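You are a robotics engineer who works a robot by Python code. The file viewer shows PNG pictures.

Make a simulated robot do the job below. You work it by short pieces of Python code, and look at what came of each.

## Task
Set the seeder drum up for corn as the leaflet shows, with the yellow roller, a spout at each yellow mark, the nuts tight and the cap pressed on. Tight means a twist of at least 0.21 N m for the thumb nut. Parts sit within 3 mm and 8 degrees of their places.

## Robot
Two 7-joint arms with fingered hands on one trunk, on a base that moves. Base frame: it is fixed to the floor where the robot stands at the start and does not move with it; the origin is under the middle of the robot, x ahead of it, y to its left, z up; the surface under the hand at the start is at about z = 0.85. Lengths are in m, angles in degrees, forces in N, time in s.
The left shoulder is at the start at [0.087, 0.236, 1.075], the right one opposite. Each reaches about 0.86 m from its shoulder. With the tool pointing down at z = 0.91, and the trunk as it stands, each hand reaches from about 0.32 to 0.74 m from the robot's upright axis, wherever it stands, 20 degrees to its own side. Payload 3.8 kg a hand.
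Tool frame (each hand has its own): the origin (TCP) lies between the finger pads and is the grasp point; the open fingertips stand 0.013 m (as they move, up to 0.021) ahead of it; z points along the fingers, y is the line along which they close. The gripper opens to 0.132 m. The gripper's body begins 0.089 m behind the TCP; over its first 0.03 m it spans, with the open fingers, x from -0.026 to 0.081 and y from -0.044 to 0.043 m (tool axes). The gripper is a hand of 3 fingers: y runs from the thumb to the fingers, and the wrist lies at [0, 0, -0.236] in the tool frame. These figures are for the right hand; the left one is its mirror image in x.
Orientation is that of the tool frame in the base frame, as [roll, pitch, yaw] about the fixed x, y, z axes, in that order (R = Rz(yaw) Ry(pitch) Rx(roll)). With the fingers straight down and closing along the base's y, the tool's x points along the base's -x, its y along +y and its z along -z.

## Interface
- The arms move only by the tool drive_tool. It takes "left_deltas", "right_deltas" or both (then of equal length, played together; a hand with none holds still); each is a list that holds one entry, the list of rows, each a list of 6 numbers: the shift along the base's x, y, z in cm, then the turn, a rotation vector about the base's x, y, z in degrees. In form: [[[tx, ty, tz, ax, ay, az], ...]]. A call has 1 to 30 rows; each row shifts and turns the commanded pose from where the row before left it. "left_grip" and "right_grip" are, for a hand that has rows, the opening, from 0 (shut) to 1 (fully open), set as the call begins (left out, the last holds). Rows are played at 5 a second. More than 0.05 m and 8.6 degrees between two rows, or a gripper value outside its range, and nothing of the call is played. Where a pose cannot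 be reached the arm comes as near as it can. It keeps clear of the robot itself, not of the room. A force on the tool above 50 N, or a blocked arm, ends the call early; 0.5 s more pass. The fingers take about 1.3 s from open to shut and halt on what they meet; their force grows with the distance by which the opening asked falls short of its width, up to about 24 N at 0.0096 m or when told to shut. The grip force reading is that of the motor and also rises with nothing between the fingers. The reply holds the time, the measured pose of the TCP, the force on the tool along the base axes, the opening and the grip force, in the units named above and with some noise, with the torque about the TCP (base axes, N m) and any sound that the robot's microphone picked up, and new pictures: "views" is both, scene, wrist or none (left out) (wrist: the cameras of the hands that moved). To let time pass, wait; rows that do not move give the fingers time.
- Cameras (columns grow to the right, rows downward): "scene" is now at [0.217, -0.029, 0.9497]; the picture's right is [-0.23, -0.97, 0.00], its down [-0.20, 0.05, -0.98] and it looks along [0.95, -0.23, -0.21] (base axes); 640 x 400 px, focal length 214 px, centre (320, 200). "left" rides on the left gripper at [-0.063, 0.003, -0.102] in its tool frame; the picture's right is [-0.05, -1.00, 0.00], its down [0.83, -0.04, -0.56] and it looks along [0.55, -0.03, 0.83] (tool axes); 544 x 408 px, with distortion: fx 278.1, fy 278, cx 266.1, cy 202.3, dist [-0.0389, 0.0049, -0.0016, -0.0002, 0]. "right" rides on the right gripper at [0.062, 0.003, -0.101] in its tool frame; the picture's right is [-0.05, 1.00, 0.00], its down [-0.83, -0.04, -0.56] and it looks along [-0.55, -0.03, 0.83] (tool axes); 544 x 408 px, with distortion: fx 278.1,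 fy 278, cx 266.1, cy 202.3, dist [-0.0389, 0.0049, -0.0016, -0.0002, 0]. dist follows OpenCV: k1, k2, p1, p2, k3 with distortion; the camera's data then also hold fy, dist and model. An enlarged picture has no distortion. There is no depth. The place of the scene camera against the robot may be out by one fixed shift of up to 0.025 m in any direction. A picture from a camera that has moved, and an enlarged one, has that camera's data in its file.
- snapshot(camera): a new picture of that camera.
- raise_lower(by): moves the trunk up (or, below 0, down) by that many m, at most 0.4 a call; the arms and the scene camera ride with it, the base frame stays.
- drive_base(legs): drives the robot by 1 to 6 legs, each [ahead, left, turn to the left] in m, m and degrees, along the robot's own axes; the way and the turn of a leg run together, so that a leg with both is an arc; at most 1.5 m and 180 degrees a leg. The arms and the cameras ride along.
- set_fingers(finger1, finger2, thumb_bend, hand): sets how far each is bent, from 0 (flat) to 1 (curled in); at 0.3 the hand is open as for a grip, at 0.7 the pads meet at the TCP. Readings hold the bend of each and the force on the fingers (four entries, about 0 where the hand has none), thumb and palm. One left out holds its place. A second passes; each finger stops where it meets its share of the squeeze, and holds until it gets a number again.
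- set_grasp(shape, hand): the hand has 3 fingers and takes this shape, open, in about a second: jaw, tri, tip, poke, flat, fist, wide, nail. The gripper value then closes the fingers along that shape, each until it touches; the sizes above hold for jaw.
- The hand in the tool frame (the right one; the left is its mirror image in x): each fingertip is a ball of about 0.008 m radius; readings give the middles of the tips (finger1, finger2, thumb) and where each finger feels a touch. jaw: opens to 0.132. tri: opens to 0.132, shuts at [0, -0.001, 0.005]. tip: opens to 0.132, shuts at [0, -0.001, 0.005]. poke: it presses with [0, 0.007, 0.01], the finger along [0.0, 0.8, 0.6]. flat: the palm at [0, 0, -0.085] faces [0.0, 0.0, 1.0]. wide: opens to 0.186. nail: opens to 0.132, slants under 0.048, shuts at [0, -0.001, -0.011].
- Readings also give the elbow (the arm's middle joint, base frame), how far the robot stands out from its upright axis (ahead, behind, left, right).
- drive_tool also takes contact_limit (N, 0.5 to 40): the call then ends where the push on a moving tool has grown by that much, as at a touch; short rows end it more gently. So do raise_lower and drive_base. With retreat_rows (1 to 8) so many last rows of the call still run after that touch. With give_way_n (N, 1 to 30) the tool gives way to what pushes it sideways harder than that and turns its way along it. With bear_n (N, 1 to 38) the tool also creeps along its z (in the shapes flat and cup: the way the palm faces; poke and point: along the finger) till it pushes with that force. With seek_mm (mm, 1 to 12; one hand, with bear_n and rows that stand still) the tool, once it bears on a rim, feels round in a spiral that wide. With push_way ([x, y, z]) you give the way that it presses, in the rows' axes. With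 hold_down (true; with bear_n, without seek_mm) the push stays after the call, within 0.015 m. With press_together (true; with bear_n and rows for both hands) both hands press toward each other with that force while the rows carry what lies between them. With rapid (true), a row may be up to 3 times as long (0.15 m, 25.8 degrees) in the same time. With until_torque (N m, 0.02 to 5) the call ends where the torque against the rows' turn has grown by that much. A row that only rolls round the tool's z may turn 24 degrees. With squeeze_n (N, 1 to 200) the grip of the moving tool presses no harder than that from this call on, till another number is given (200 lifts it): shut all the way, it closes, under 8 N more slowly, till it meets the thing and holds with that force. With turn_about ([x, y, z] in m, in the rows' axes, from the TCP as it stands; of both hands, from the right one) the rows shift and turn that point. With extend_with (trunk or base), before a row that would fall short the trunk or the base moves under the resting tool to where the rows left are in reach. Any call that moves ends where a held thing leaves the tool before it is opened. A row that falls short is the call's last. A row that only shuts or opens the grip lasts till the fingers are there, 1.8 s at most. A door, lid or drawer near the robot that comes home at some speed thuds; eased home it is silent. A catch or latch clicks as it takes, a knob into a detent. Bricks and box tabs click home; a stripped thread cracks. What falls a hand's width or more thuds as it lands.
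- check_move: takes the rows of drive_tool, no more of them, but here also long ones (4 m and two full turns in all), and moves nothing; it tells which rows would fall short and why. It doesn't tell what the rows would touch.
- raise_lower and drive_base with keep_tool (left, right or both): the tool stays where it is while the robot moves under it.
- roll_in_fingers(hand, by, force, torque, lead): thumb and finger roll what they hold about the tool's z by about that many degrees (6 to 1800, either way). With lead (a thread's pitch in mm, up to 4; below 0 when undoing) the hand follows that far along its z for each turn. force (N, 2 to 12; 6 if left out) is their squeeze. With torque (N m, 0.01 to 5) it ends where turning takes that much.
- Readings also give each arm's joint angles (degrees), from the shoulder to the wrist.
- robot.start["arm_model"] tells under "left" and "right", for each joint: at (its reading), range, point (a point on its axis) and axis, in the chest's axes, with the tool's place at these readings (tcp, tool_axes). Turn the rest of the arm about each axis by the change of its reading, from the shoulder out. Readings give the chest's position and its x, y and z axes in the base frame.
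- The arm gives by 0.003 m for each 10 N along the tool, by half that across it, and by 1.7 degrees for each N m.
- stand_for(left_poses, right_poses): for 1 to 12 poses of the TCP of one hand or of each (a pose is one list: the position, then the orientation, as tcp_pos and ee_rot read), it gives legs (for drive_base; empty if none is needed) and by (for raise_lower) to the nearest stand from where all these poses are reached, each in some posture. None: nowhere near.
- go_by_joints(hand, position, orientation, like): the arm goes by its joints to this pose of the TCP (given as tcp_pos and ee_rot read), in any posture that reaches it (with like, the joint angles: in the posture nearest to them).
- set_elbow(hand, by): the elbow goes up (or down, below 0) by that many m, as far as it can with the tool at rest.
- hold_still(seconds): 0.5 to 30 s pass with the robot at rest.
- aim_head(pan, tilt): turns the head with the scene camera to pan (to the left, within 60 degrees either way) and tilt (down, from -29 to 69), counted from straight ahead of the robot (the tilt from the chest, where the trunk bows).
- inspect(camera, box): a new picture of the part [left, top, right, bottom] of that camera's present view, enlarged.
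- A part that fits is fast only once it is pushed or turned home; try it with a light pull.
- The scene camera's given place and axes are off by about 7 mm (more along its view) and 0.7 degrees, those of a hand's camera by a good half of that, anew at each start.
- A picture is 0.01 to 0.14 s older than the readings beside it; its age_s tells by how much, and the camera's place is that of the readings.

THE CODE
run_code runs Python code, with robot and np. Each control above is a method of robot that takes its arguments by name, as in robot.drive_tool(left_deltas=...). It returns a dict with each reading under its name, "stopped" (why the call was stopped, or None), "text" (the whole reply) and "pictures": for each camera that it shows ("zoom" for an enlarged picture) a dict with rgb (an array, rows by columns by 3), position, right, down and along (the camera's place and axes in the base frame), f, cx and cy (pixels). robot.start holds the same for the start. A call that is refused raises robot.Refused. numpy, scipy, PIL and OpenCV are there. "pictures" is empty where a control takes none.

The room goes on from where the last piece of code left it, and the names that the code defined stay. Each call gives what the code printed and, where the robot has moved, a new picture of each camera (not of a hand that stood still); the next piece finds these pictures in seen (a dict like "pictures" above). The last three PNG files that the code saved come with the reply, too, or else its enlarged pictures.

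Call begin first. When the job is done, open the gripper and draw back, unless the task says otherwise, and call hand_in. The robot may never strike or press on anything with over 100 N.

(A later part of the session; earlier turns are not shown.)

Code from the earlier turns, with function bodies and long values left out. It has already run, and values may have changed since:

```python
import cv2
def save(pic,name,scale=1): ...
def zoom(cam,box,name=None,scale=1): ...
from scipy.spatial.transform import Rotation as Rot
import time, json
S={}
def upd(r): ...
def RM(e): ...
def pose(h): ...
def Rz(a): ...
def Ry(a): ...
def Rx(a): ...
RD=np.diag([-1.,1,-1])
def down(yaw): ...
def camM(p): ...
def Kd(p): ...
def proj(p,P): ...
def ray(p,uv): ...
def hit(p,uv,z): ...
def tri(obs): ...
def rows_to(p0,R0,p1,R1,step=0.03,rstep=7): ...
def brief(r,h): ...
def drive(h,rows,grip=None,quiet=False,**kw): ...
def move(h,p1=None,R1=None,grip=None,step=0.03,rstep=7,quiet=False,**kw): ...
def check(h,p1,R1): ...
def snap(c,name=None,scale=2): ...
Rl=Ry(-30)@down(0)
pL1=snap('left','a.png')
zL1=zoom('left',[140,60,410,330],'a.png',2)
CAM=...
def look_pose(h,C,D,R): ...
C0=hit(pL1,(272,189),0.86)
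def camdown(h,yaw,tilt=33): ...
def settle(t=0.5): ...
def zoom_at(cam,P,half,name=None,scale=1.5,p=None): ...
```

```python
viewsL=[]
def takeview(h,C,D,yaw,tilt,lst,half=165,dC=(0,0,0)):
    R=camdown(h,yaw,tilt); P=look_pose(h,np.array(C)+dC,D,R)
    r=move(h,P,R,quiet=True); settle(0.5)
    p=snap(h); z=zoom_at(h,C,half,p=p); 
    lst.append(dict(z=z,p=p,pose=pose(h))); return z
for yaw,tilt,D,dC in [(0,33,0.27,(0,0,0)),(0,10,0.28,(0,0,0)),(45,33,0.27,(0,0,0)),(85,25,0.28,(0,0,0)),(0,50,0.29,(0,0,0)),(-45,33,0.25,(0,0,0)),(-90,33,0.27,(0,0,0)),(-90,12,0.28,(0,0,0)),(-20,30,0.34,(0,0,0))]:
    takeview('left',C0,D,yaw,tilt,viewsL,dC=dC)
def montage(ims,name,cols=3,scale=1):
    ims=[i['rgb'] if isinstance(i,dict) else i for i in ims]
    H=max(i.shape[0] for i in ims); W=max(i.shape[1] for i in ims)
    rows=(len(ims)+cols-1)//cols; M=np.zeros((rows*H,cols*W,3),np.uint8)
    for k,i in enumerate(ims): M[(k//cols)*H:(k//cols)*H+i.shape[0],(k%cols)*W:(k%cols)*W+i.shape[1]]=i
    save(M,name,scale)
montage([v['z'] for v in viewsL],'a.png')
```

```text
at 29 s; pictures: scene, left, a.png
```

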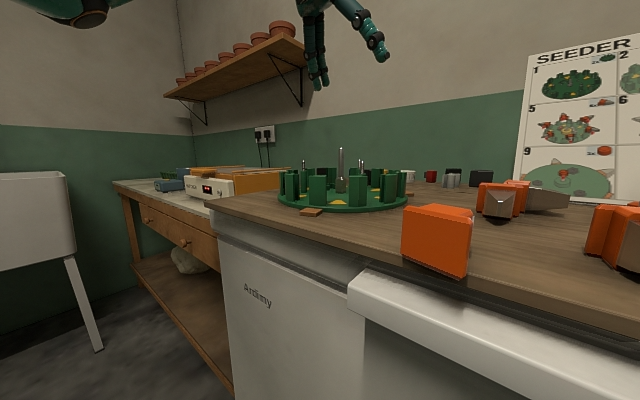

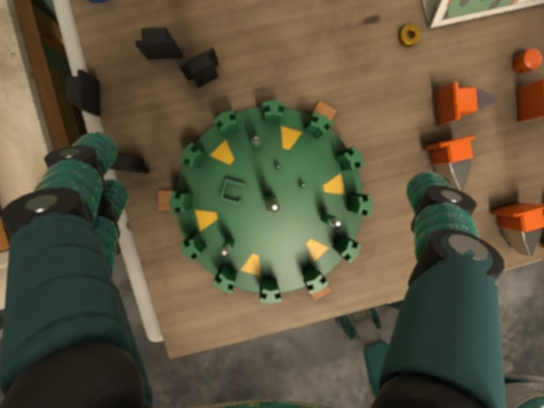

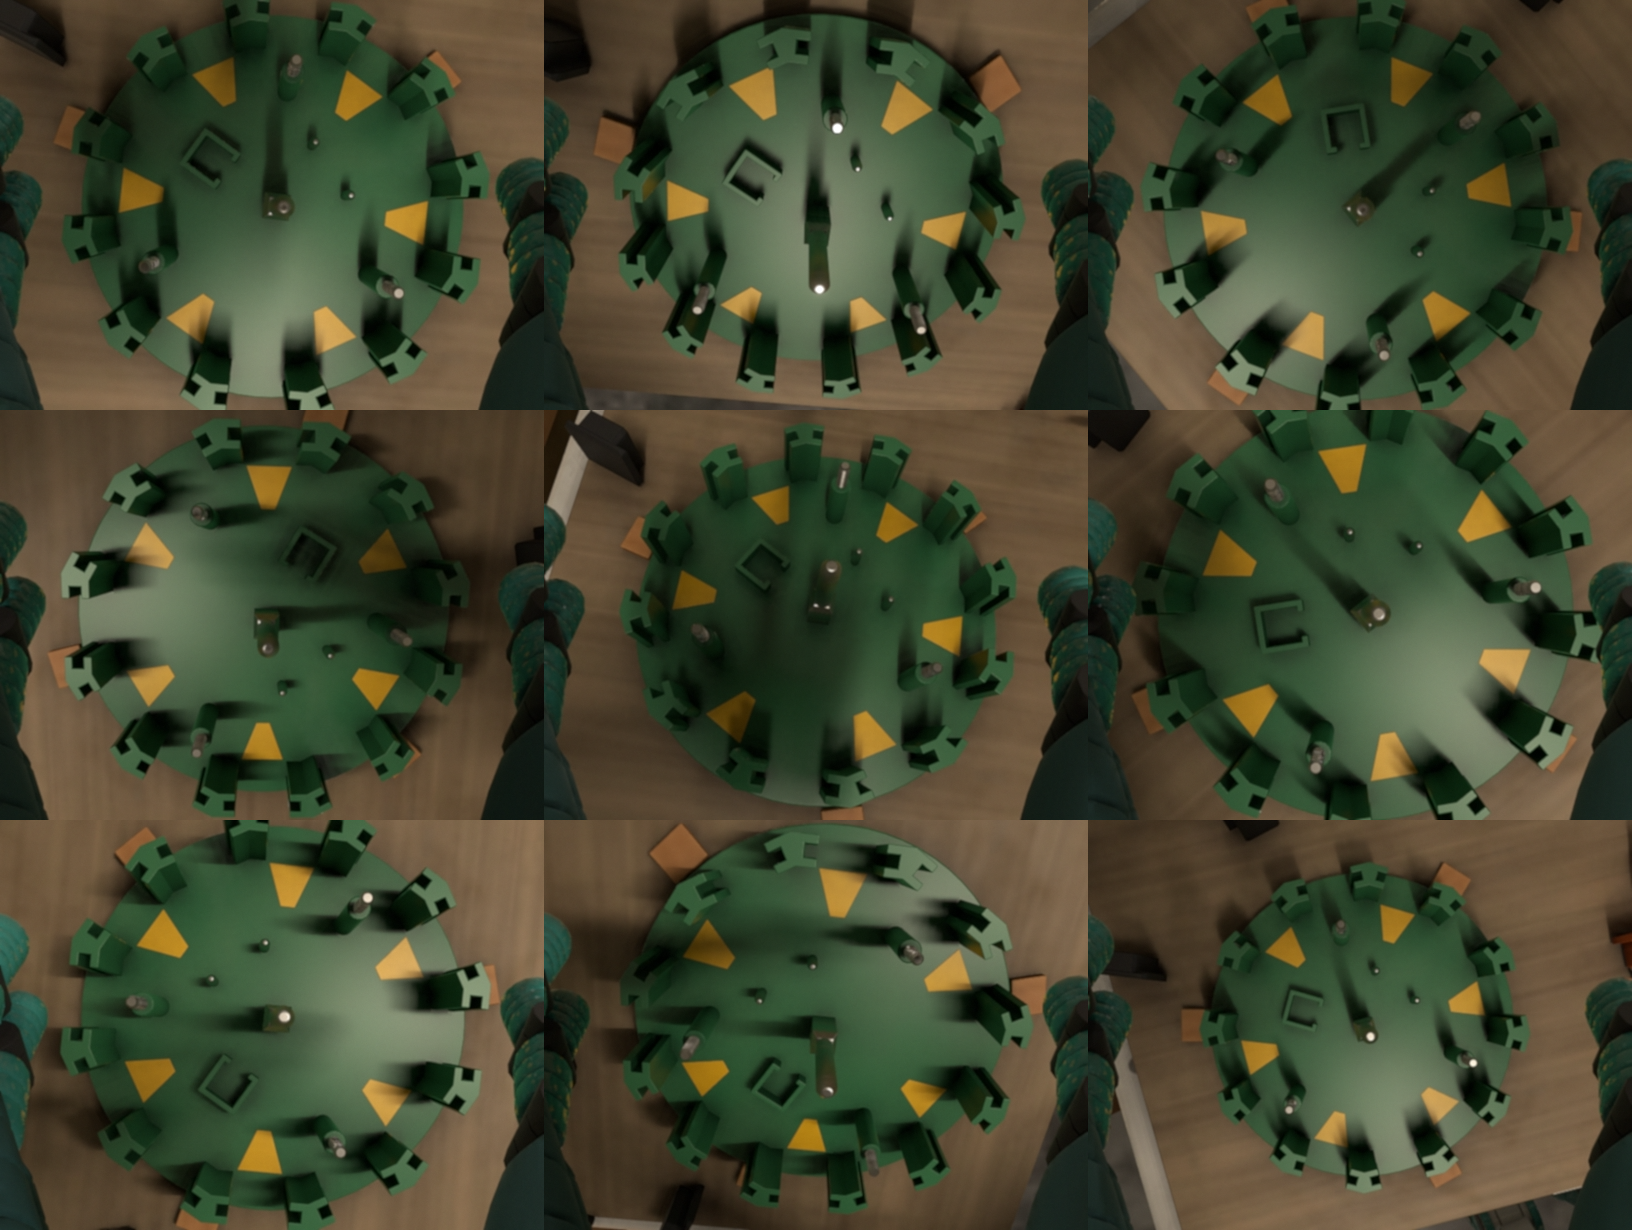

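```python
from scipy.optimize import least_squares
from scipy import ndimage as ndi
CAL={'left':np.zeros(6),'right':np.zeros(6),'scene':np.zeros(6)}
def corr(p,d):
    # d: rotvec (rad) and shift (m) in camera axes
    M=camM(p); U,_,Vt=np.linalg.svd(M); M=U@Vt
    q=dict(p); q['position']=np.array(p['position'])+M.T@d[3:]
    M2=(M.T@Rot.from_rotvec(d[:3]).as_matrix()).T
    q['right'],q['down'],q['along']=M2; return q
def marks(p,C,zp=0.86):
    a=p['rgb'].astype(float); s=(a[...,0]-a[...,1])/(a[...,0]+a[...,1]+10)
    y=(a[...,0]-a[...,2])/(a[...,0]+a[...,2]+10)
    m=(a[...,0]>a[...,1]*1.0)&(y>0.2)
    H,W=m.shape; vv,uu=np.mgrid[:H,:W]
    P=hit(p,np.c_[uu.ravel(),vv.ravel()],zp).reshape(H,W,3)
    rr=np.linalg.norm(P[...,:2]-C[:2],axis=2)
    m&=(rr>0.05)&(rr<0.108)
    ar=np.abs(np.cross(np.gradient(P[...,:2],axis=0),np.gradient(P[...,:2],axis=1)))
    lab,n=ndi.label(m); out=[]
    for k in range(1,n+1):
        q=lab==k; A=ar[q].sum()
        if A<2.5e-4: continue
        c=(P[q]*ar[q][:,None]).sum(0)/A
        out.append((proj(p,c)[0],c,A))
    return out
for v in viewsL:
    v['m']=marks(v['z'],C0)
    print([ (round(np.degrees(np.arctan2(*(c-C0)[[1,0]]))),round(A*1e6)) for uv,c,A in v['m']], np.mean([c for _,c,_ in v['m']],0))
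```

```text
[(26, 475), (-35, 478), (87, 482), (-94, 486), (148, 490), (-153, 494)] [0.5208 0.2558 0.86  ]
[(28, 481), (-38, 485), (92, 495), (-99, 504), (150, 510), (-155, 522)] [0.5142 0.2559 0.86  ]
[(27, 475), (89, 481), (-35, 481), (148, 488), (-96, 489), (-154, 493)] [0.519  0.2565 0.86  ]
[(89, 483), (149, 480), (26, 482), (-153, 503), (-37, 489), (-96, 496)] [0.5182 0.2542 0.86  ]
[(25, 485), (-34, 490), (85, 488), (-93, 494), (147, 478), (-152, 497)] [0.5234 0.2553 0.86  ]
[(-37, 480), (-95, 486), (25, 486), (-152, 497), (88, 490), (150, 491)] [0.5195 0.2535 0.86  ]
[(-95, 485), (-36, 484), (-152, 483), (25, 485), (149, 489), (88, 485)] [0.5202 0.2537 0.86  ]
[(-97, 483), (-35, 475), (-156, 489), (29, 492), (147, 489), (89, 499)] [0.5178 0.2587 0.86  ]
[(-36, 484), (26, 487), (-96, 497), (89, 495), (-154, 492), (148, 499)] [0.5187 0.2559 0.86  ]
at 29 s; pictures: none, as the robot has not moved
```

```python
def calib(views,x0=None,fixdrum=None):
    obs=[]
    for i,v in enumerate(views):
        for uv,c,A in v['m']:
            a=np.degrees(np.arctan2(*(c-C0)[[1,0]])); k=int(round((a-26)/60))%6
            obs.append((i,k,uv))
    def res(x):
        cs=[corr(v['z'],x[:6]) for v in views]; o=[]
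        for i,k,uv in obs:
            a=x[9]+k*np.pi/3
            P=[x[6]+x[10]*np.cos(a),x[7]+x[10]*np.sin(a),x[8]]
            o+=list(proj(cs[i],P)[0]-uv)
        return np.array(o)
    x0=np.r_[np.zeros(6),0.52,0.256,0.86,np.radians(26),0.08]
    s=least_squares(res,x0,x_scale=[.01]*3+[.003]*6+[.01,.003])
    J=s.jac; sig=np.sqrt(np.diag(np.linalg.inv(J.T@J)))*np.std(s.fun)
    print('rot deg',np.degrees(s.x[:3]),'shift',s.x[3:6],'drum',s.x[6:9],np.degrees(s.x[9]),s.x[10],'rms',np.std(s.fun)); print(sig)
    f=s.fun.reshape(-1,2)
    for i in range(len(views)): 
        q=np.array([o[0]==i for o in obs]); print(i,f[q].mean(0),f[q].std(0))
    return s.x
xL=calib(viewsL)
```

```text
rot deg [0.6898 0.2904 2.1382] shift [-0.0008  0.0048 -0.0014] drum [0.5185 0.2552 0.8729] 24.279038006987893 0.07921184588318939 rms 0.8894888682630724
[0.0029 0.003  0.0187 0.0008 0.0008 0.0035 0.0001 0.0001 0.0004 0.0187 0.001 ]
0 [0.5705 1.2844] [0.26   0.2927]
1 [ 0.6803 -0.0231] [0.6296 0.4563]
2 [ 0.3137 -0.1809] [0.3064 0.1912]
3 [-0.2498 -0.4226] [0.1552 0.1845]
4 [-0.3394 -0.4408] [0.2748 0.2452]
5 [-1.2074  0.1819] [0.2453 0.2912]
6 [ 1.9864 -0.1547] [0.2691 0.3258]
7 [-1.8866 -0.0949] [0.3115 0.6353]
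8 [ 0.1947 -0.2165] [0.2284 0.2213]
at 29 s; pictures: none, as the robot has not moved
```

```python
for v in viewsL:
    P,R=v['pose']; z=v['z']; M=camM(z)
    print(R.T@(z['position']-P), Rot.from_matrix(R.T@M.T).as_euler('xyz',degrees=True), z['position']-v['p']['position'], z['f'],z['cx'],z['cy'],z['age_s'])
for i in range(4):
    r=settle(0.5); p=snap('left'); print(r['left_tcp_pos'],r['left_ee_rot'],p['position'],p['along'],p['right'])
```

```text
[-0.0636  0.004  -0.102 ] [-33.8519  -0.0444 -92.959 ] [0. 0. 0.] 448.4 266.9 207.7 0.086
[-0.0623  0.003  -0.1032] [-33.7739  -0.0639 -92.9293] [0. 0. 0.] 448.4 268.5 209.5 0.088
[-0.0625  0.0055 -0.1029] [-33.6933  -0.1118 -93.0665] [0. 0. 0.] 448.4 270.2 208.6 0.091
[-0.0625  0.0032 -0.1028] [-33.7469  -0.0722 -92.9868] [0. 0. 0.] 448.2 270.2 203.7 0.093
[-0.0613  0.0029 -0.1026] [-33.603   -0.0198 -93.0069] [0. 0. 0.] 448.2 265.2 206.1 0.098
[-0.0627  0.0021 -0.1031] [-33.5782  -0.0124 -92.983 ] [0. 0. 0.] 448.2 271.9 202.0 0.101
[-0.0622  0.0042 -0.1033] [-33.6422  -0.1466 -92.949 ] [0. 0. 0.] 448.2 272.0 207.7 0.103
[-0.0607  0.0017 -0.1038] [-33.7659   0.1651 -92.8958] [0. 0. 0.] 448.2 270.3 206.1 0.072
[-0.0614  0.0039 -0.1035] [-33.7185  -0.097  -92.941 ] [0. 0. 0.] 448.4 268.5 207.8 0.092
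[0.541, 0.2595, 1.0797] [-179.8, 30.1, 159.8] [0.5436 0.263  1.2   ] [-0.0692 -0.0063 -0.9976] [-0.3046 -0.9521  0.0271]
[0.541, 0.2595, 1.0796] [-179.8, 30.1, 159.8] [0.5436 0.263  1.2   ] [-0.0692 -0.0063 -0.9976] [-0.3046 -0.9521  0.0271]
[0.541, 0.2595, 1.0796] [-179.8, 30.1, 159.8] [0.5436 0.263  1.2   ] [-0.0692 -0.0062 -0.9976] [-0.3046 -0.9521  0.0271]
[0.541, 0.2595, 1.0797] [-179.8, 30.1, 159.8] [0.5436 0.263  1.2   ] [-0.0692 -0.0062 -0.9976] [-0.3045 -0.9521  0.0271]
at 31 s; pictures: scene
```

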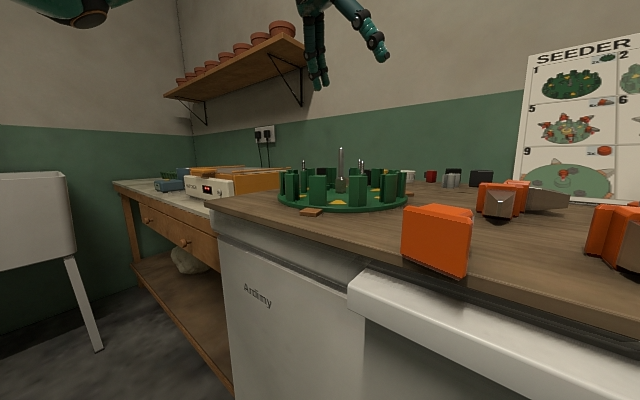

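```python
offs=np.mean([v['pose'][1].T@(v['z']['position']-v['pose'][0]) for v in viewsL],0)
Rtc=Rot.from_matrix([v['pose'][1].T@camM(v['z']).T for v in viewsL]).mean().as_matrix()
print(offs,Rtc)
def fromtool(p,ps,offs,Rtc):
    q=dict(p); q['position']=ps[0]+ps[1]@offs; q['right'],q['down'],q['along']=(ps[1]@Rtc).T; return q
v2=[dict(v,z=fromtool(v['z'],v['pose'],offs,Rtc)) for v in viewsL]
x2=calib(v2)
```

```text
[-0.0621  0.0034 -0.103 ] [[-0.0518  0.8307  0.5543]
 [-0.9987 -0.0435 -0.0281]
 [ 0.0008 -0.555   0.8319]]
rot deg [-0.1213 -0.0298 -0.0915] shift [ 0.0011  0.0004 -0.0122] drum [0.519  0.2546 0.8707] 26.48412152410882 0.08305821382878735 rms 1.0472608136197386
[0.0035 0.0036 0.02   0.001  0.001  0.0044 0.0001 0.0001 0.0005 0.02   0.0012]
0 [-0.1239  0.0143] [0.197  0.1411]
1 [ 1.584  -0.9139] [0.1339 0.2242]
2 [-2.3832  0.0854] [0.2266 0.2068]
3 [ 0.5033 -0.1726] [0.2111 0.2502]
4 [0.7733 0.7915] [0.1667 0.239 ]
5 [ 0.6006 -1.128 ] [0.5548 0.6492]
6 [-1.2327 -0.1669] [0.1438 0.24  ]
7 [0.7761 1.7772] [0.4023 0.1821]
8 [-0.504  -0.2193] [0.5726 0.4484]
at 31 s; pictures: none, as the robot has not moved
```

```python
R=camdown('left',0,33); P=look_pose('left',C0,0.27,R)
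move('left',P,R); 
seq=[]
for d in [(0,0,0),(0.2,0,0),(0.2,0,0),(1,0,0),(1,0,0),(0,1,0),(0,1,0),(-2.4,-2,0),(0,-2,0),(0,2,0),(0,0,2),(0,0,-2)]:
    drive('left',[list(d)+[0,0,0]],quiet=True); settle(0.5)
    p=snap('left'); z=zoom_at('left',C0,165,p=p); ps=pose('left')
    v=dict(z=z,p=p,pose=ps,m=marks(z,C0,0.871),j=S['left_joint angles'],chest=S['chest position']); seq.append(v)
    c1=np.mean([c for _,c,_ in v['m']],0)
    zt=fromtool(z,ps,offs,Rtc); c2=np.mean([hit(zt,uv,0.871) for uv,c,_ in v['m']],0)
    print(d,ps[0],S['left_ee_rot'],ps[1].T@(z['position']-ps[0]),c1[:2],c2[:2],len(v['m']))
```

```text
t=31.6 left p=[0.5276 0.2637 1.0102] e=[180.0, 33.3, -179.5] F=[0.3, -0.6, -0.2] T=[0.01, -0.05, -0.02] w=0.1319 g=0.1 stop=None
(0, 0, 0) [0.5268 0.2636 1.0097] [-180.0, 33.1, -179.7] [-0.0622  0.0032 -0.1044] [0.5192 0.2552] [0.5193 0.256 ] 6
(0.2, 0, 0) [0.529  0.263  1.0094] [-180.0, 33.1, -179.7] [-0.0621  0.004  -0.1028] [0.5199 0.2552] [0.5197 0.2553] 6
(0.2, 0, 0) [0.5306 0.2643 1.0111] [-180.0, 33.1, -179.7] [-0.0626  0.0025 -0.1022] [0.5207 0.2548] [0.5193 0.2567] 6
(1, 0, 0) [0.5419 0.2619 1.0101] [-180.0, 33.2, -179.7] [-0.0617  0.0056 -0.1024] [0.5204 0.2567] [0.52   0.2549] 6
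(1, 0, 0) [0.5513 0.262  1.0103] [-180.0, 33.1, -179.7] [-0.063   0.0055 -0.1031] [0.5205 0.2563] [0.5191 0.2548] 6
(0, 1, 0) [0.5508 0.2729 1.0116] [-180.0, 33.1, -179.7] [-0.0614  0.0051 -0.1012] [0.5198 0.2566] [0.5186 0.2552] 6
(0, 1, 0) [0.5516 0.2834 1.0107] [-180.0, 33.1, -179.7] [-0.0612  0.0025 -0.1043] [0.5201 0.2551] [0.5208 0.2567] 6
(-2.4, -2, 0) [0.5271 0.2607 1.0097] [-179.7, 32.9, -179.6] [-0.0622  0.0057 -0.1027] [0.5204 0.2554] [0.5199 0.2535] 6
(0, -2, 0) [0.5273 0.244  1.0101] [-179.7, 32.9, -179.6] [-0.0619  0.004  -0.1024] [0.5199 0.2559] [0.5197 0.2556] 6
(0, 2, 0) [0.5273 0.2638 1.0097] [-179.7, 32.8, -179.6] [-0.0627  0.004  -0.1028] [0.5211 0.2557] [0.5197 0.2554] 6
(0, 0, 2) [0.5256 0.2608 1.0306] [-179.9, 32.9, -179.6] [-0.0617  0.004  -0.1028] [0.5197 0.2549] [0.5196 0.2552] 6
(0, 0, -2) [0.5253 0.2605 1.0107] [-179.9, 32.9, -179.6] [-0.0629  0.005  -0.1022] [0.5207 0.2558] [0.5195 0.2547] 6
at 45 s; pictures: scene, left, 114_zoom.png, 118_zoom.png, 122_zoom.png
```

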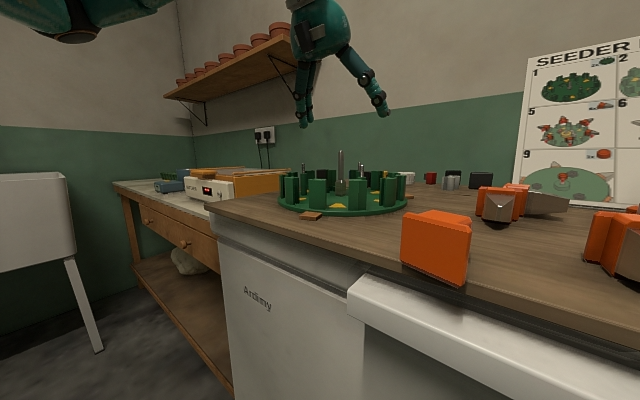

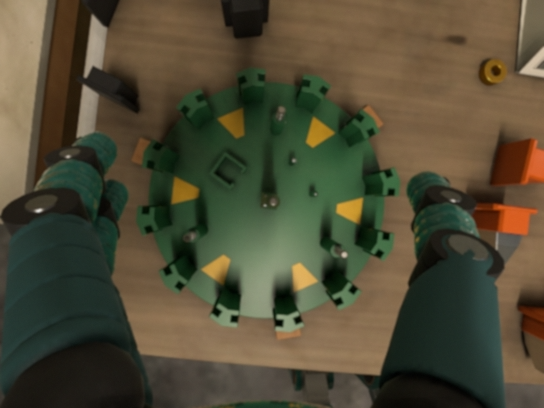

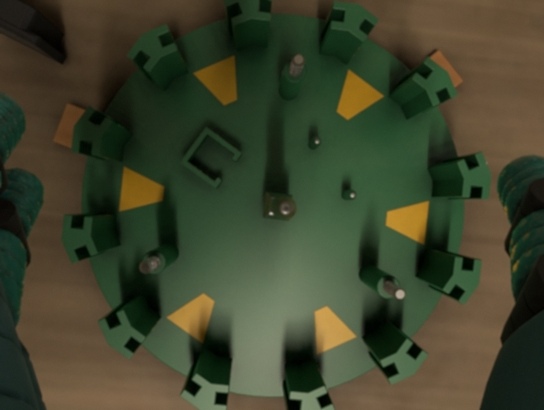

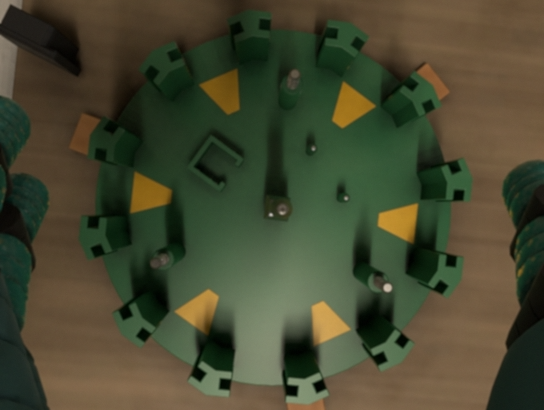

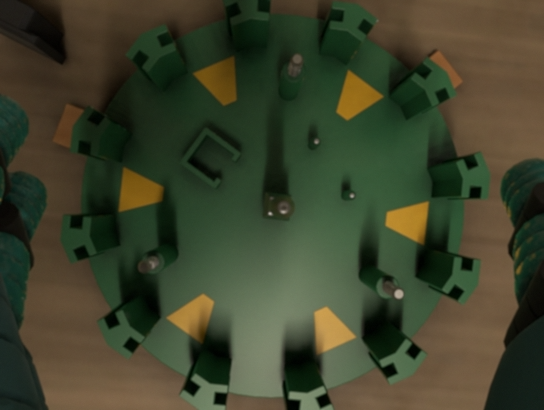

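```python
def takeview(h,C,D,yaw,tilt,lst,dC=(0,0,0),zp=0.871):
    R=camdown(h,yaw,tilt); P=look_pose(h,np.array(C)+dC,D,R)
    r=move(h,P,R,quiet=True); settle(0.5)
    p=snap(h); z=zoom_at(h,C,int(165*0.27/D),p=p); 
    lst.append(dict(z=z,p=p,pose=pose(h),m=marks(z,C0,zp))); return z
C0=np.array([0.5195,0.255,0.871])
more=[]
for yaw,tilt,D,dC in [(0,33,0.30,(0.11,0,0)),(0,33,0.30,(0.10,0.06,0)),(0,33,0.30,(-0.06,0,0)),(30,33,0.30,(0.1,0.0,0)),(-60,33,0.30,(0.05,-0.09,0)),(0,0,0.26,(0,0,0)),(-60,0,0.26,(0,0,0)),(60,0,0.26,(0,0,0))]:
    takeview('left',C0,D,yaw,tilt,more,dC=dC); print(len(more[-1]['m']),[round(a*1e6) for _,_,a in more[-1]['m']])
montage([v['z'] for v in more],'a.png',4,0.7)
```

```text
6 [454, 455, 460, 465, 460, 468]
6 [451, 450, 462, 457, 446, 469]
6 [443, 445, 451, 457, 453, 465]
6 [448, 456, 452, 456, 461, 459]
6 [451, 454, 447, 453, 455, 453]
6 [412, 397, 457, 460, 469, 482]
6 [407, 386, 352, 352, 465, 456]
6 [401, 383, 343, 351, 470, 474]
at 66 s; pictures: scene, left, a.png
```

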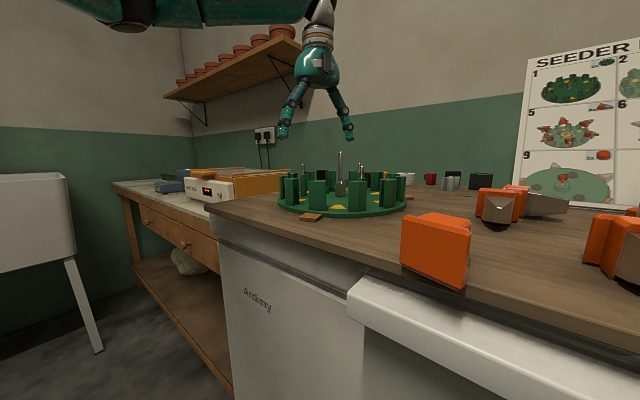

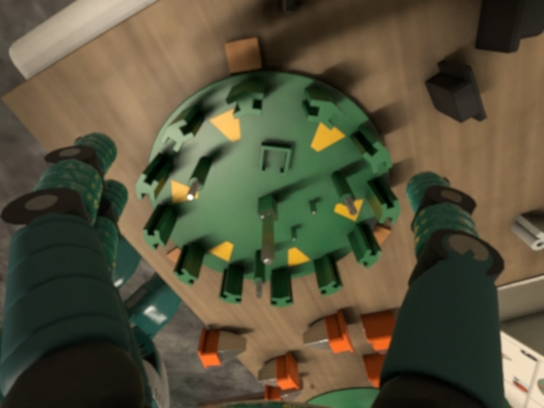

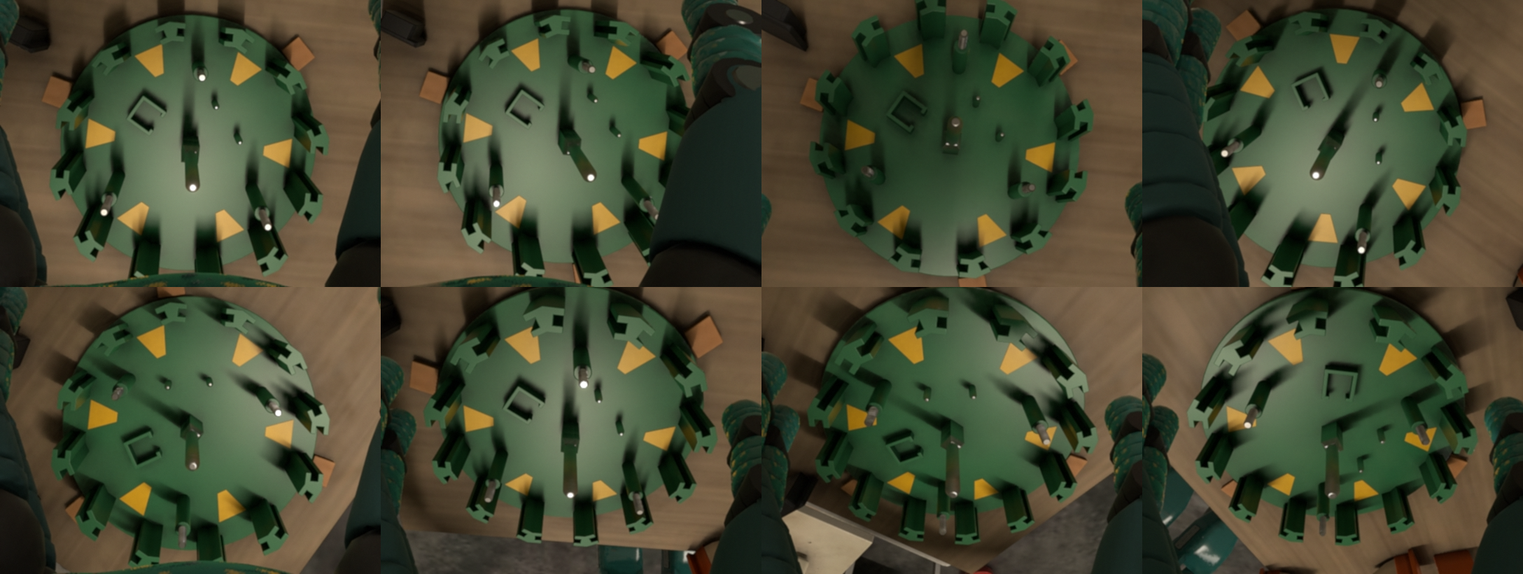

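```python
for v in viewsL: v['m']=marks(v['z'],C0,0.871)
allL=viewsL+seq+more
TC={}
def tcfit(vs):
    return (np.mean([v['pose'][1].T@(v['z']['position']-v['pose'][0]) for v in vs],0),Rot.from_matrix([v['pose'][1].T@camM(v['z']).T for v in vs]).mean().as_matrix())
TC['left']=tcfit(allL); print(TC['left'])
def fuse(h,p,ps):
    q=fromtool(p,ps,*TC[h]); o=dict(p); o['position']=(np.array(p['position'])+q['position'])/2
    return o
def calib2(h,views,drum0,drumsig=None,Amin=435e-6):
    obs=[]
    for i,v in enumerate(views):
        v['zf']=fuse(h,v['z'],v['pose'])
        for uv,c,A in v['m']:
            if A<Amin: continue
            a=np.degrees(np.arctan2(*(c-C0)[[1,0]])); k=int(round((a-26)/60))%6
            obs.append((i,k,uv))
    n=len(views); I=np.array([o[0] for o in obs]); Kk=np.array([o[1] for o in obs]); UV=np.array([o[2] for o in obs])
    def res(x):
        o=[]; N=x[11:].reshape(n,6)
        a=x[9]+Kk*np.pi/3; P=np.c_[x[6]+x[10]*np.cos(a),x[7]+x[10]*np.sin(a),x[8]+0*a]
        for i,v in enumerate(views):
            if (I==i).any(): o.append(((proj(corr(v['zf'],x[:6]+N[i]),P[I==i])-UV[I==i])/0.2).ravel())
        o.append((N/([np.radians(0.06)]*3+[0.0005]*3)).ravel())
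        o.append(x[:6]/([np.radians(0.4)]*3+[0.004]*3))
        if drumsig is not None: o.append((x[6:11]-drum0)/drumsig)
        return np.concatenate(o)
    x0=np.r_[np.zeros(6),drum0,np.zeros(6*n)]
    s=least_squares(res,x0,x_scale=0.001,method='lm')
    sig=np.sqrt(np.diag(np.linalg.inv(s.jac.T@s.jac)))
    print('rot deg',np.degrees(s.x[:3]),'shift',s.x[3:6],'drum',s.x[6:9],np.degrees(s.x[9]),s.x[10],'px rms',np.std(s.fun[:2*len(obs)])*0.2); print(np.degrees(sig[:3]),sig[3:9],np.degrees(sig[9]),sig[10])
    N=s.x[11:].reshape(n,6); print('noise',np.degrees(N[:,:3].std(0)),N[:,3:].std(0))
    for i,v in enumerate(views): v['c']=corr(v['zf'],s.x[:6]+N[i]); v['pc']=corr(fuse(h,v['p'],v['pose']),s.x[:6]+N[i])
    return s.x[:11]
t0=time.time(); xL=calib2('left',allL,np.array([0.5195,0.255,0.871,np.radians(26),0.08])); print(time.time()-t0)
CAL['left']=xL[:6]
```

```text
(array([-0.0622,  0.0039, -0.1029]), array([[-0.052 ,  0.8311,  0.5537],
       [-0.9986, -0.043 , -0.0292],
       [-0.0004, -0.5545,  0.8322]]))
rot deg [ 0.3269  0.0559 -0.1409] shift [ 0.0006  0.0028 -0.0028] drum [0.5189 0.2547 0.8713] 26.560658811581984 0.08007779527159654 px rms 0.08228215759336142
[0.0374 0.0389 0.1186] [0.0003 0.0003 0.0008 0.0002 0.0002 0.0006] 0.11949003280382954 0.00018903414634829062
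noise [0.0213 0.0283 0.0369] [0.0004 0.0003 0.0004]
4.95864462852478
at 66 s; pictures: none, as the robot has not moved
```

```python
DR=dict(c=xL[6:9].copy(),a=np.degrees(xL[9]))
def d2w(r,ang,z=0,t=0):
    a=np.radians(DR['a']+ang); return DR['c']+np.array([r*np.cos(a)-t*np.sin(a),r*np.sin(a)+t*np.cos(a),z])
def ortho(p,C,half,res=0.0002,ang=0,grid=0.01,hy=None):
    # picture up = +x axis rotated by ang, picture left = +y
    if hy is None: hy=half
    n=int(round(2*half/res)); m=int(round(2*hy/res))
    a=(half-(np.arange(n)+.5)*res); b=(hy-(np.arange(m)+.5)*res)
    A,B=np.meshgrid(a,b,indexing='ij'); Rr=Rz(ang)
    P=np.array(C)+A[...,None]*Rr[:,0]+B[...,None]*Rr[:,1]
    uv=proj(p,P.reshape(-1,3)).reshape(n,m,2).astype(np.float32)
    im=cv2.remap(p['rgb'],uv[...,0],uv[...,1],cv2.INTER_CUBIC)
    if grid:
        ov=im.copy()
        for k in range(-int(half/grid),int(half/grid)+1):
            i=int(round((half-k*grid)/res-.5)); cv2.line(ov,(0,i),(m,i),(255,255,0) if k==0 else (255,255,255),1)
        for k in range(-int(hy/grid),int(hy/grid)+1):
            i=int(round((hy-k*grid)/res-.5)); cv2.line(ov,(i,0),(i,n),(255,255,0) if k==0 else (255,255,255),1)
        im=cv2.addWeighted(im,0.75,ov,0.25,0)
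    return im
def gam(im,g=0.6): return (255*(im/255.)**g).astype(np.uint8)
# height sweep for post tops: photo-consistency across views, on the ring of posts
vs=viewsL+more
for zz in np.arange(0.030,0.046,0.001):
    e=0
    for k in range(12):
        ims=[]
        for v in vs:
            Pc=d2w(0.111,15+30*k,zz); uv=proj(v['c'],Pc)[0]
            if not(25<uv[0]<519 and 25<uv[1]<385): continue
            g=ortho(v['c'],Pc,0.010,0.0005,DR['a']+15+30*k,0,0.014)[...,1].astype(float); ims.append((g-g.mean())/g.std())
        e+=np.mean(ims,0).std()
    print(round(zz,3),round(e/12,3),end='; ')
```

```text
0.03 0.56; 0.031 0.57; 0.032 0.583; 0.033 0.601; 0.034 0.628; 0.035 0.658; 0.036 0.689; 0.037 0.715; 0.038 0.733; 0.039 0.732; 0.04 0.696; 0.041 0.629; 0.042 0.573; 0.043 0.543; 0.044 0.514; 0.045 0.484;
at 66 s; pictures: none, as the robot has not moved
```

```python
ims=[]
for k in range(12):
    for v in viewsL+seq[:3]:
        Pc=d2w(0.11,30*k,0.0385); uv=proj(v['c'],Pc)[0]
        if not(50<uv[0]<494 and 50<uv[1]<360): continue
        ims.append(ortho(v['c'],Pc,0.02,0.0001,DR['a']+30*k,0,0.045).astype(float))
def addgrid(im,half,hy,res,grid):
    im=np.ascontiguousarray(im); ov=im.copy(); n,m=im.shape[:2]
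    for k in range(-int(half/grid),int(half/grid)+1):
        i=int(round((half-k*grid)/res-.5)); cv2.line(ov,(0,i),(m,i),(255,255,0) if k==0 else (255,255,255),1)
    for k in range(-int(hy/grid),int(hy/grid)+1):
        i=int(round((hy-k*grid)/res-.5)); cv2.line(ov,(i,0),(i,n),(255,255,0) if k==0 else (255,255,255),1)
    return cv2.addWeighted(im,0.75,ov,0.25,0)
save(addgrid(gam(np.mean(ims,0)),0.02,0.045,0.0001,0.005),'a.png',1.5); print(len(ims))
ims=[ortho(v['c'],d2w(0,0,0.007),0.06,0.0001,DR['a'],0).astype(float) for v in viewsL+more]
save(addgrid(gam(np.mean(ims,0)),0.06,0.06,0.0001,0.01),'b.png')
```

```text
72
at 66 s; pictures: a.png, b.png
```

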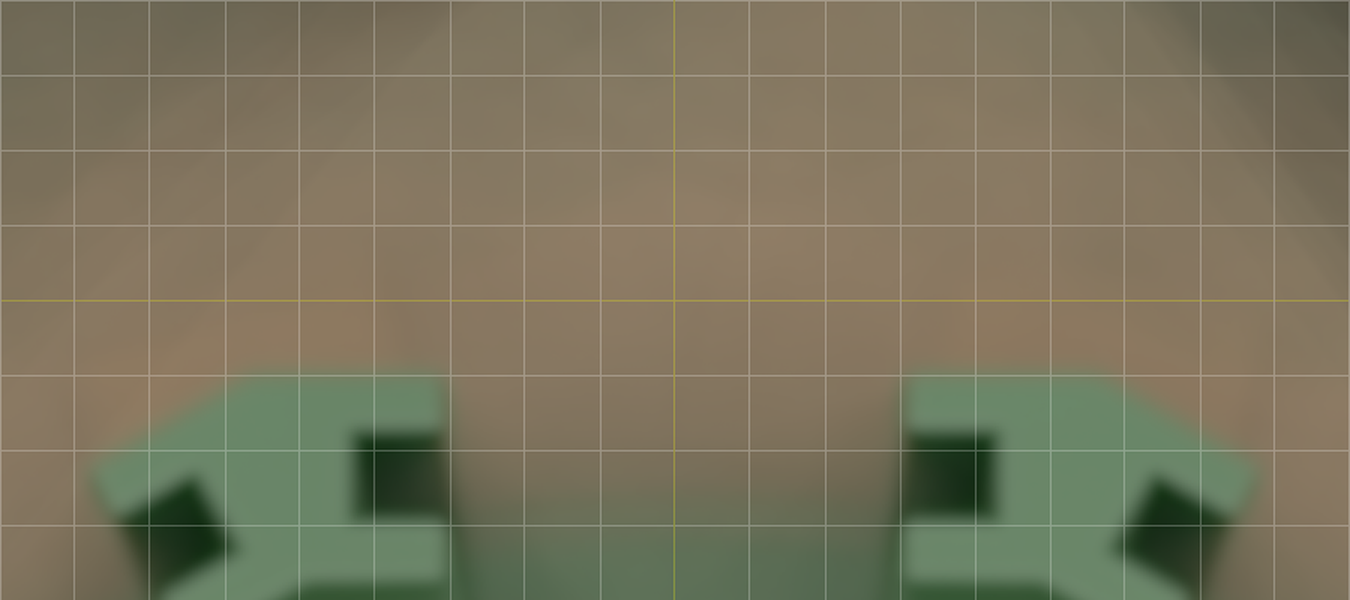

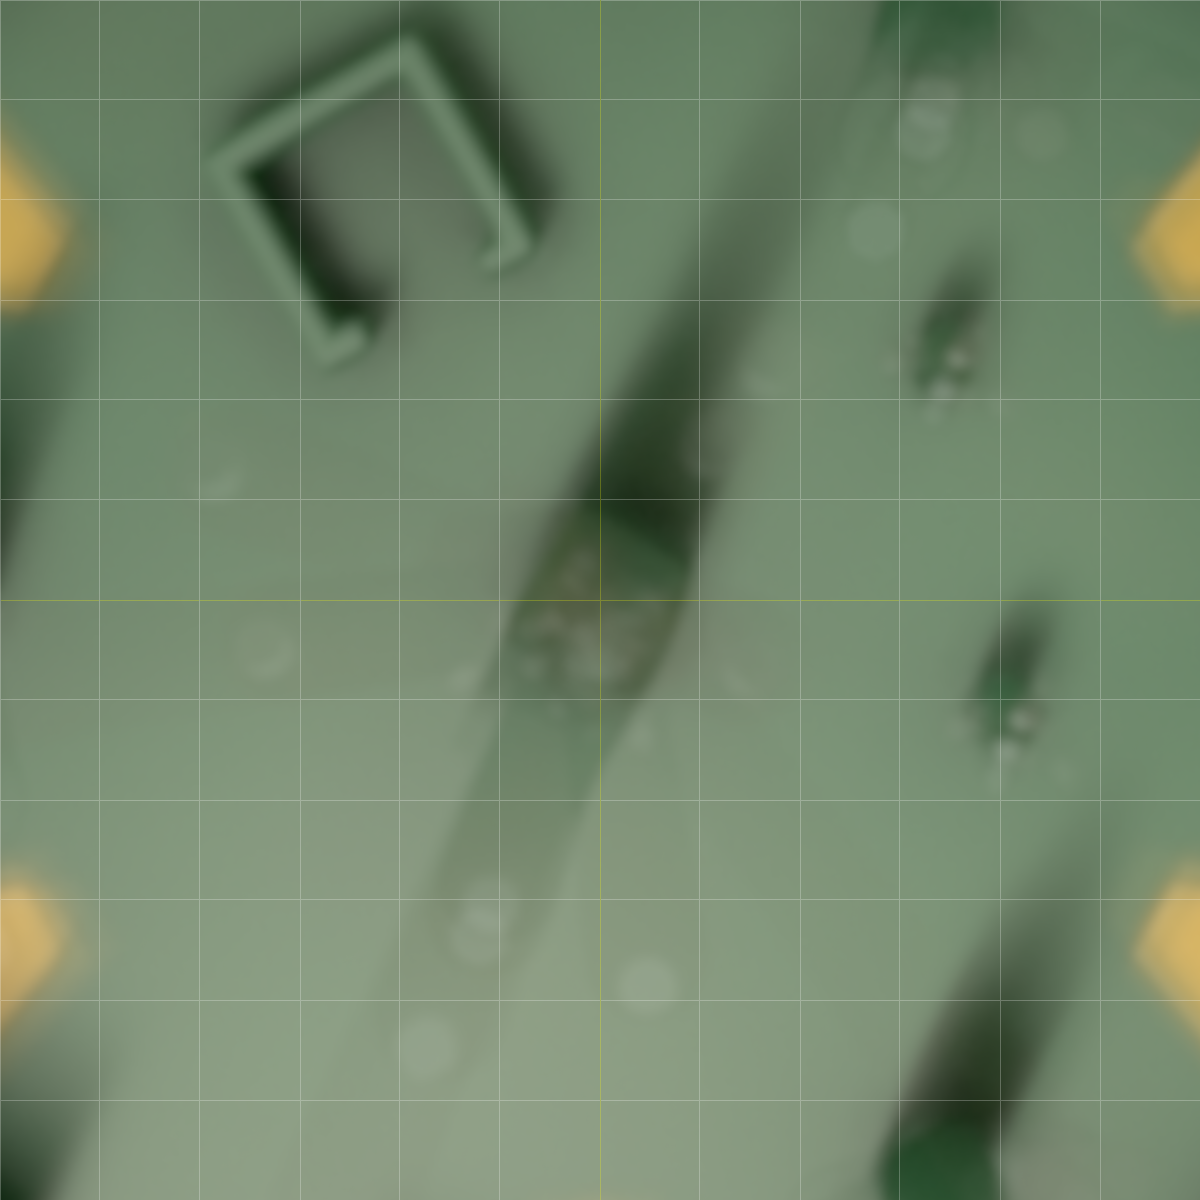

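```python
move('left',[0.43,0.20,1.0],down(0))
robot.aim_head(pan=45,tilt=-10)
ims=[];ims2=[]
def grip(h,g,quiet=True,**kw): return drive(h,[[0]*6],grip=g,quiet=quiet,**kw)
for sh in ['jaw','tri','tip','nail']:
    upd(robot.set_grasp(shape=sh,hand='left'))
    for g in [0.4,0.22,0.0]:
        r=grip('left',g); print(sh,g,r['left_width'],r['left_fingertips'],r['left_bend'])
        if g==0.22:
            ims.append(zoom_at('scene',pose('left')[0]+[0,0,0.04],100)); ims2.append(snap('left'))
    grip('left',0.5)
montage(ims,'a.png',2); montage(ims2,'b.png',2)
```

```text
t=68.2 left p=[0.4295 0.2009 0.9976] e=[179.9, 0.2, 179.8] F=[0.0, 0.5, 0.3] T=[-0.01, 0.02, -0.01] w=0.1319 g=0.1 stop=None
jaw 0.4 0.0521 [[-0.0123, 0.0336, 0.0062], [0.0124, 0.0336, 0.0051], [0.0002, -0.035, 0.0037]] [0.55, 0.55, 0.54]
jaw 0.22 0.0296 [[-0.0122, 0.0221, 0.0047], [0.0117, 0.0225, 0.0042], [-0.0003, -0.0228, 0.0039]] [0.62, 0.62, 0.61]
jaw 0.0 0.0 [[-0.012, 0.0033, 0.0041], [0.0115, 0.0025, 0.0035], [0.0002, -0.0025, 0.0028]] [0.72, 0.72, 0.71]
tri 0.4 0.0507 [[-0.0121, 0.0331, 0.005], [0.012, 0.0345, 0.0055], [0.0001, -0.0351, 0.0051]] [0.54, 0.54, 0.55]
tri 0.22 0.0282 [[-0.0118, 0.0209, 0.0052], [0.0122, 0.0208, 0.0049], [0.0004, -0.0207, 0.0028]] [0.62, 0.62, 0.62]
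tri 0.0 0.0 [[-0.0114, 0.0039, 0.0034], [0.0119, 0.0041, 0.0045], [0.0, -0.0042, 0.0037]] [0.72, 0.72, 0.7]
tip 0.4 0.0529 [[-0.0123, 0.0343, 0.005], [0.0117, 0.0338, 0.0043], [-0.0001, -0.0353, 0.0034]] [0.54, 0.54, 0.54]
tip 0.22 0.027 [[-0.0117, 0.0212, 0.0046], [0.0118, 0.021, 0.0048], [0.0002, -0.0214, 0.0044]] [0.62, 0.62, 0.62]
tip 0.0 0.0 [[-0.012, 0.0017, 0.0038], [0.0116, 0.0021, 0.0041], [-0.0001, -0.0047, 0.0028]] [0.73, 0.73, 0.71]
nail 0.4 0.0527 [[-0.0122, 0.0343, -0.0071], [0.012, 0.0333, -0.0079], [-0.0004, -0.0354, -0.008]] [0.57, 0.57, 0.42]
nail 0.22 0.0336 [[-0.0126, 0.0231, -0.0113], [0.0121, 0.0227, -0.0116], [0.0, -0.022, -0.0122]] [0.66, 0.66, 0.53]
nail 0.0 0.0001 [[-0.0127, 0.0022, -0.011], [0.0116, 0.0036, -0.011], [-0.0006, -0.006, -0.0131]] [0.77, 0.77, 0.88]
at 99 s; pictures: scene, left, a.png, b.png
```

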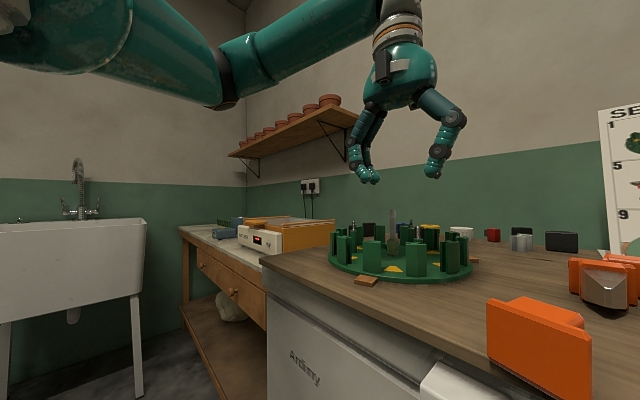

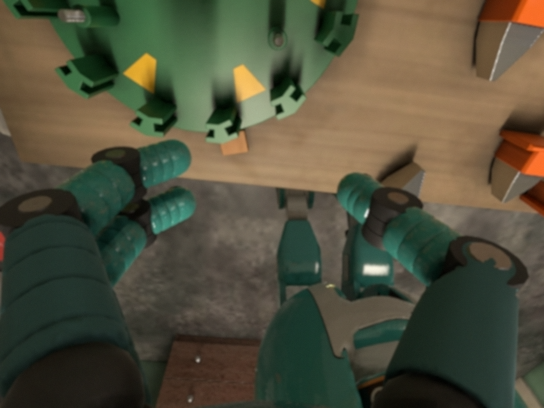

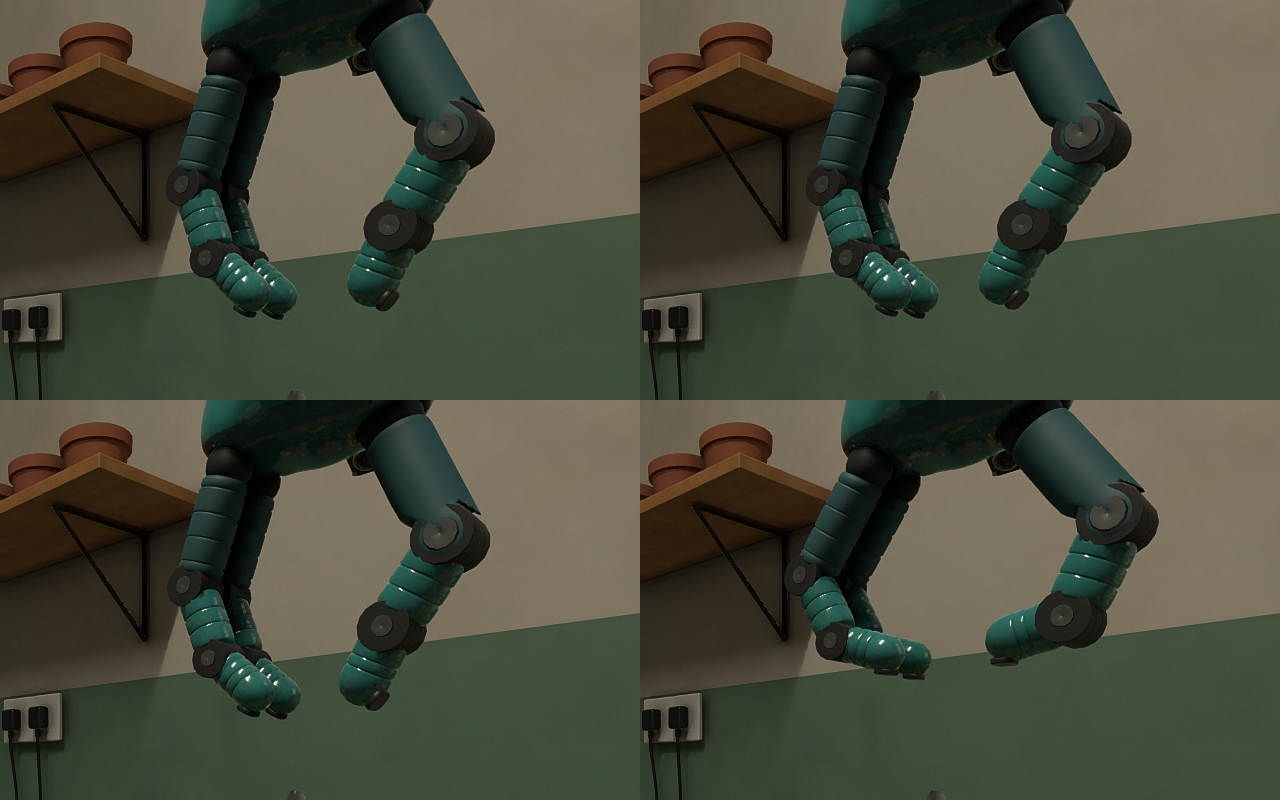

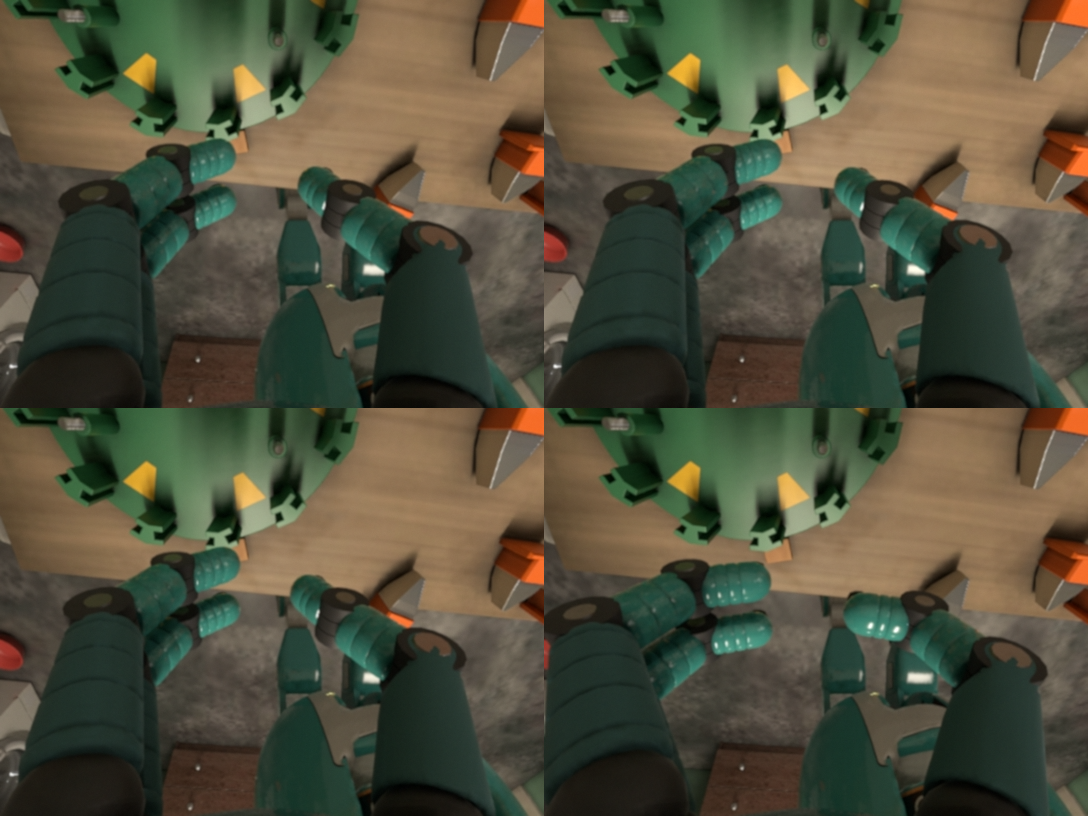

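```python
upd(robot.set_grasp(shape='jaw',hand='left')); grip('left',1.0)
def cs(h,name=None,scale=2):
    p=snap(h,name,scale); return corr(fuse(h,p,pose(h)),CAL[h])
def cz(h,P,half,name=None,scale=2):
    p=cs(h); z=zoom_at(h,P,half,name,scale,p=p); return corr(fuse(h,z,pose(h)),CAL[h])
move('left',[0.45,0.22,1.04],camdown('left',0,33),quiet=True)
sv=[]
for P,tilt in [((0.66,0.33,1.04),45),((0.72,0.30,1.02),33),((0.70,0.15,1.02),40)]:
    move('left',P,camdown('left',0,tilt)); settle(); sv.append(cs('left'))
montage(sv,'a.png',2,1.5)
```

```text
t=103.5 left p=[0.6582 0.3321 1.0424] e=[-180.0, 45.0, 179.7] F=[0.2, 0.7, -0.2] T=[0.02, -0.02, -0.02] w=0.132 g=0.0 stop=None
t=105.0 left p=[0.7222 0.2992 1.0173] e=[-179.9, 33.0, -179.5] F=[-0.1, -0.3, 0.2] T=[0.0, -0.04, 0.0] w=0.132 g=0.0 stop=None
t=107.1 left p=[0.7014 0.1482 1.0205] e=[179.5, 40.3, 179.4] F=[-0.1, -0.9, 0.1] T=[0.06, 0.01, 0.0] w=0.132 g=0.0 stop=None
at 108 s; pictures: scene, left, a.png
```

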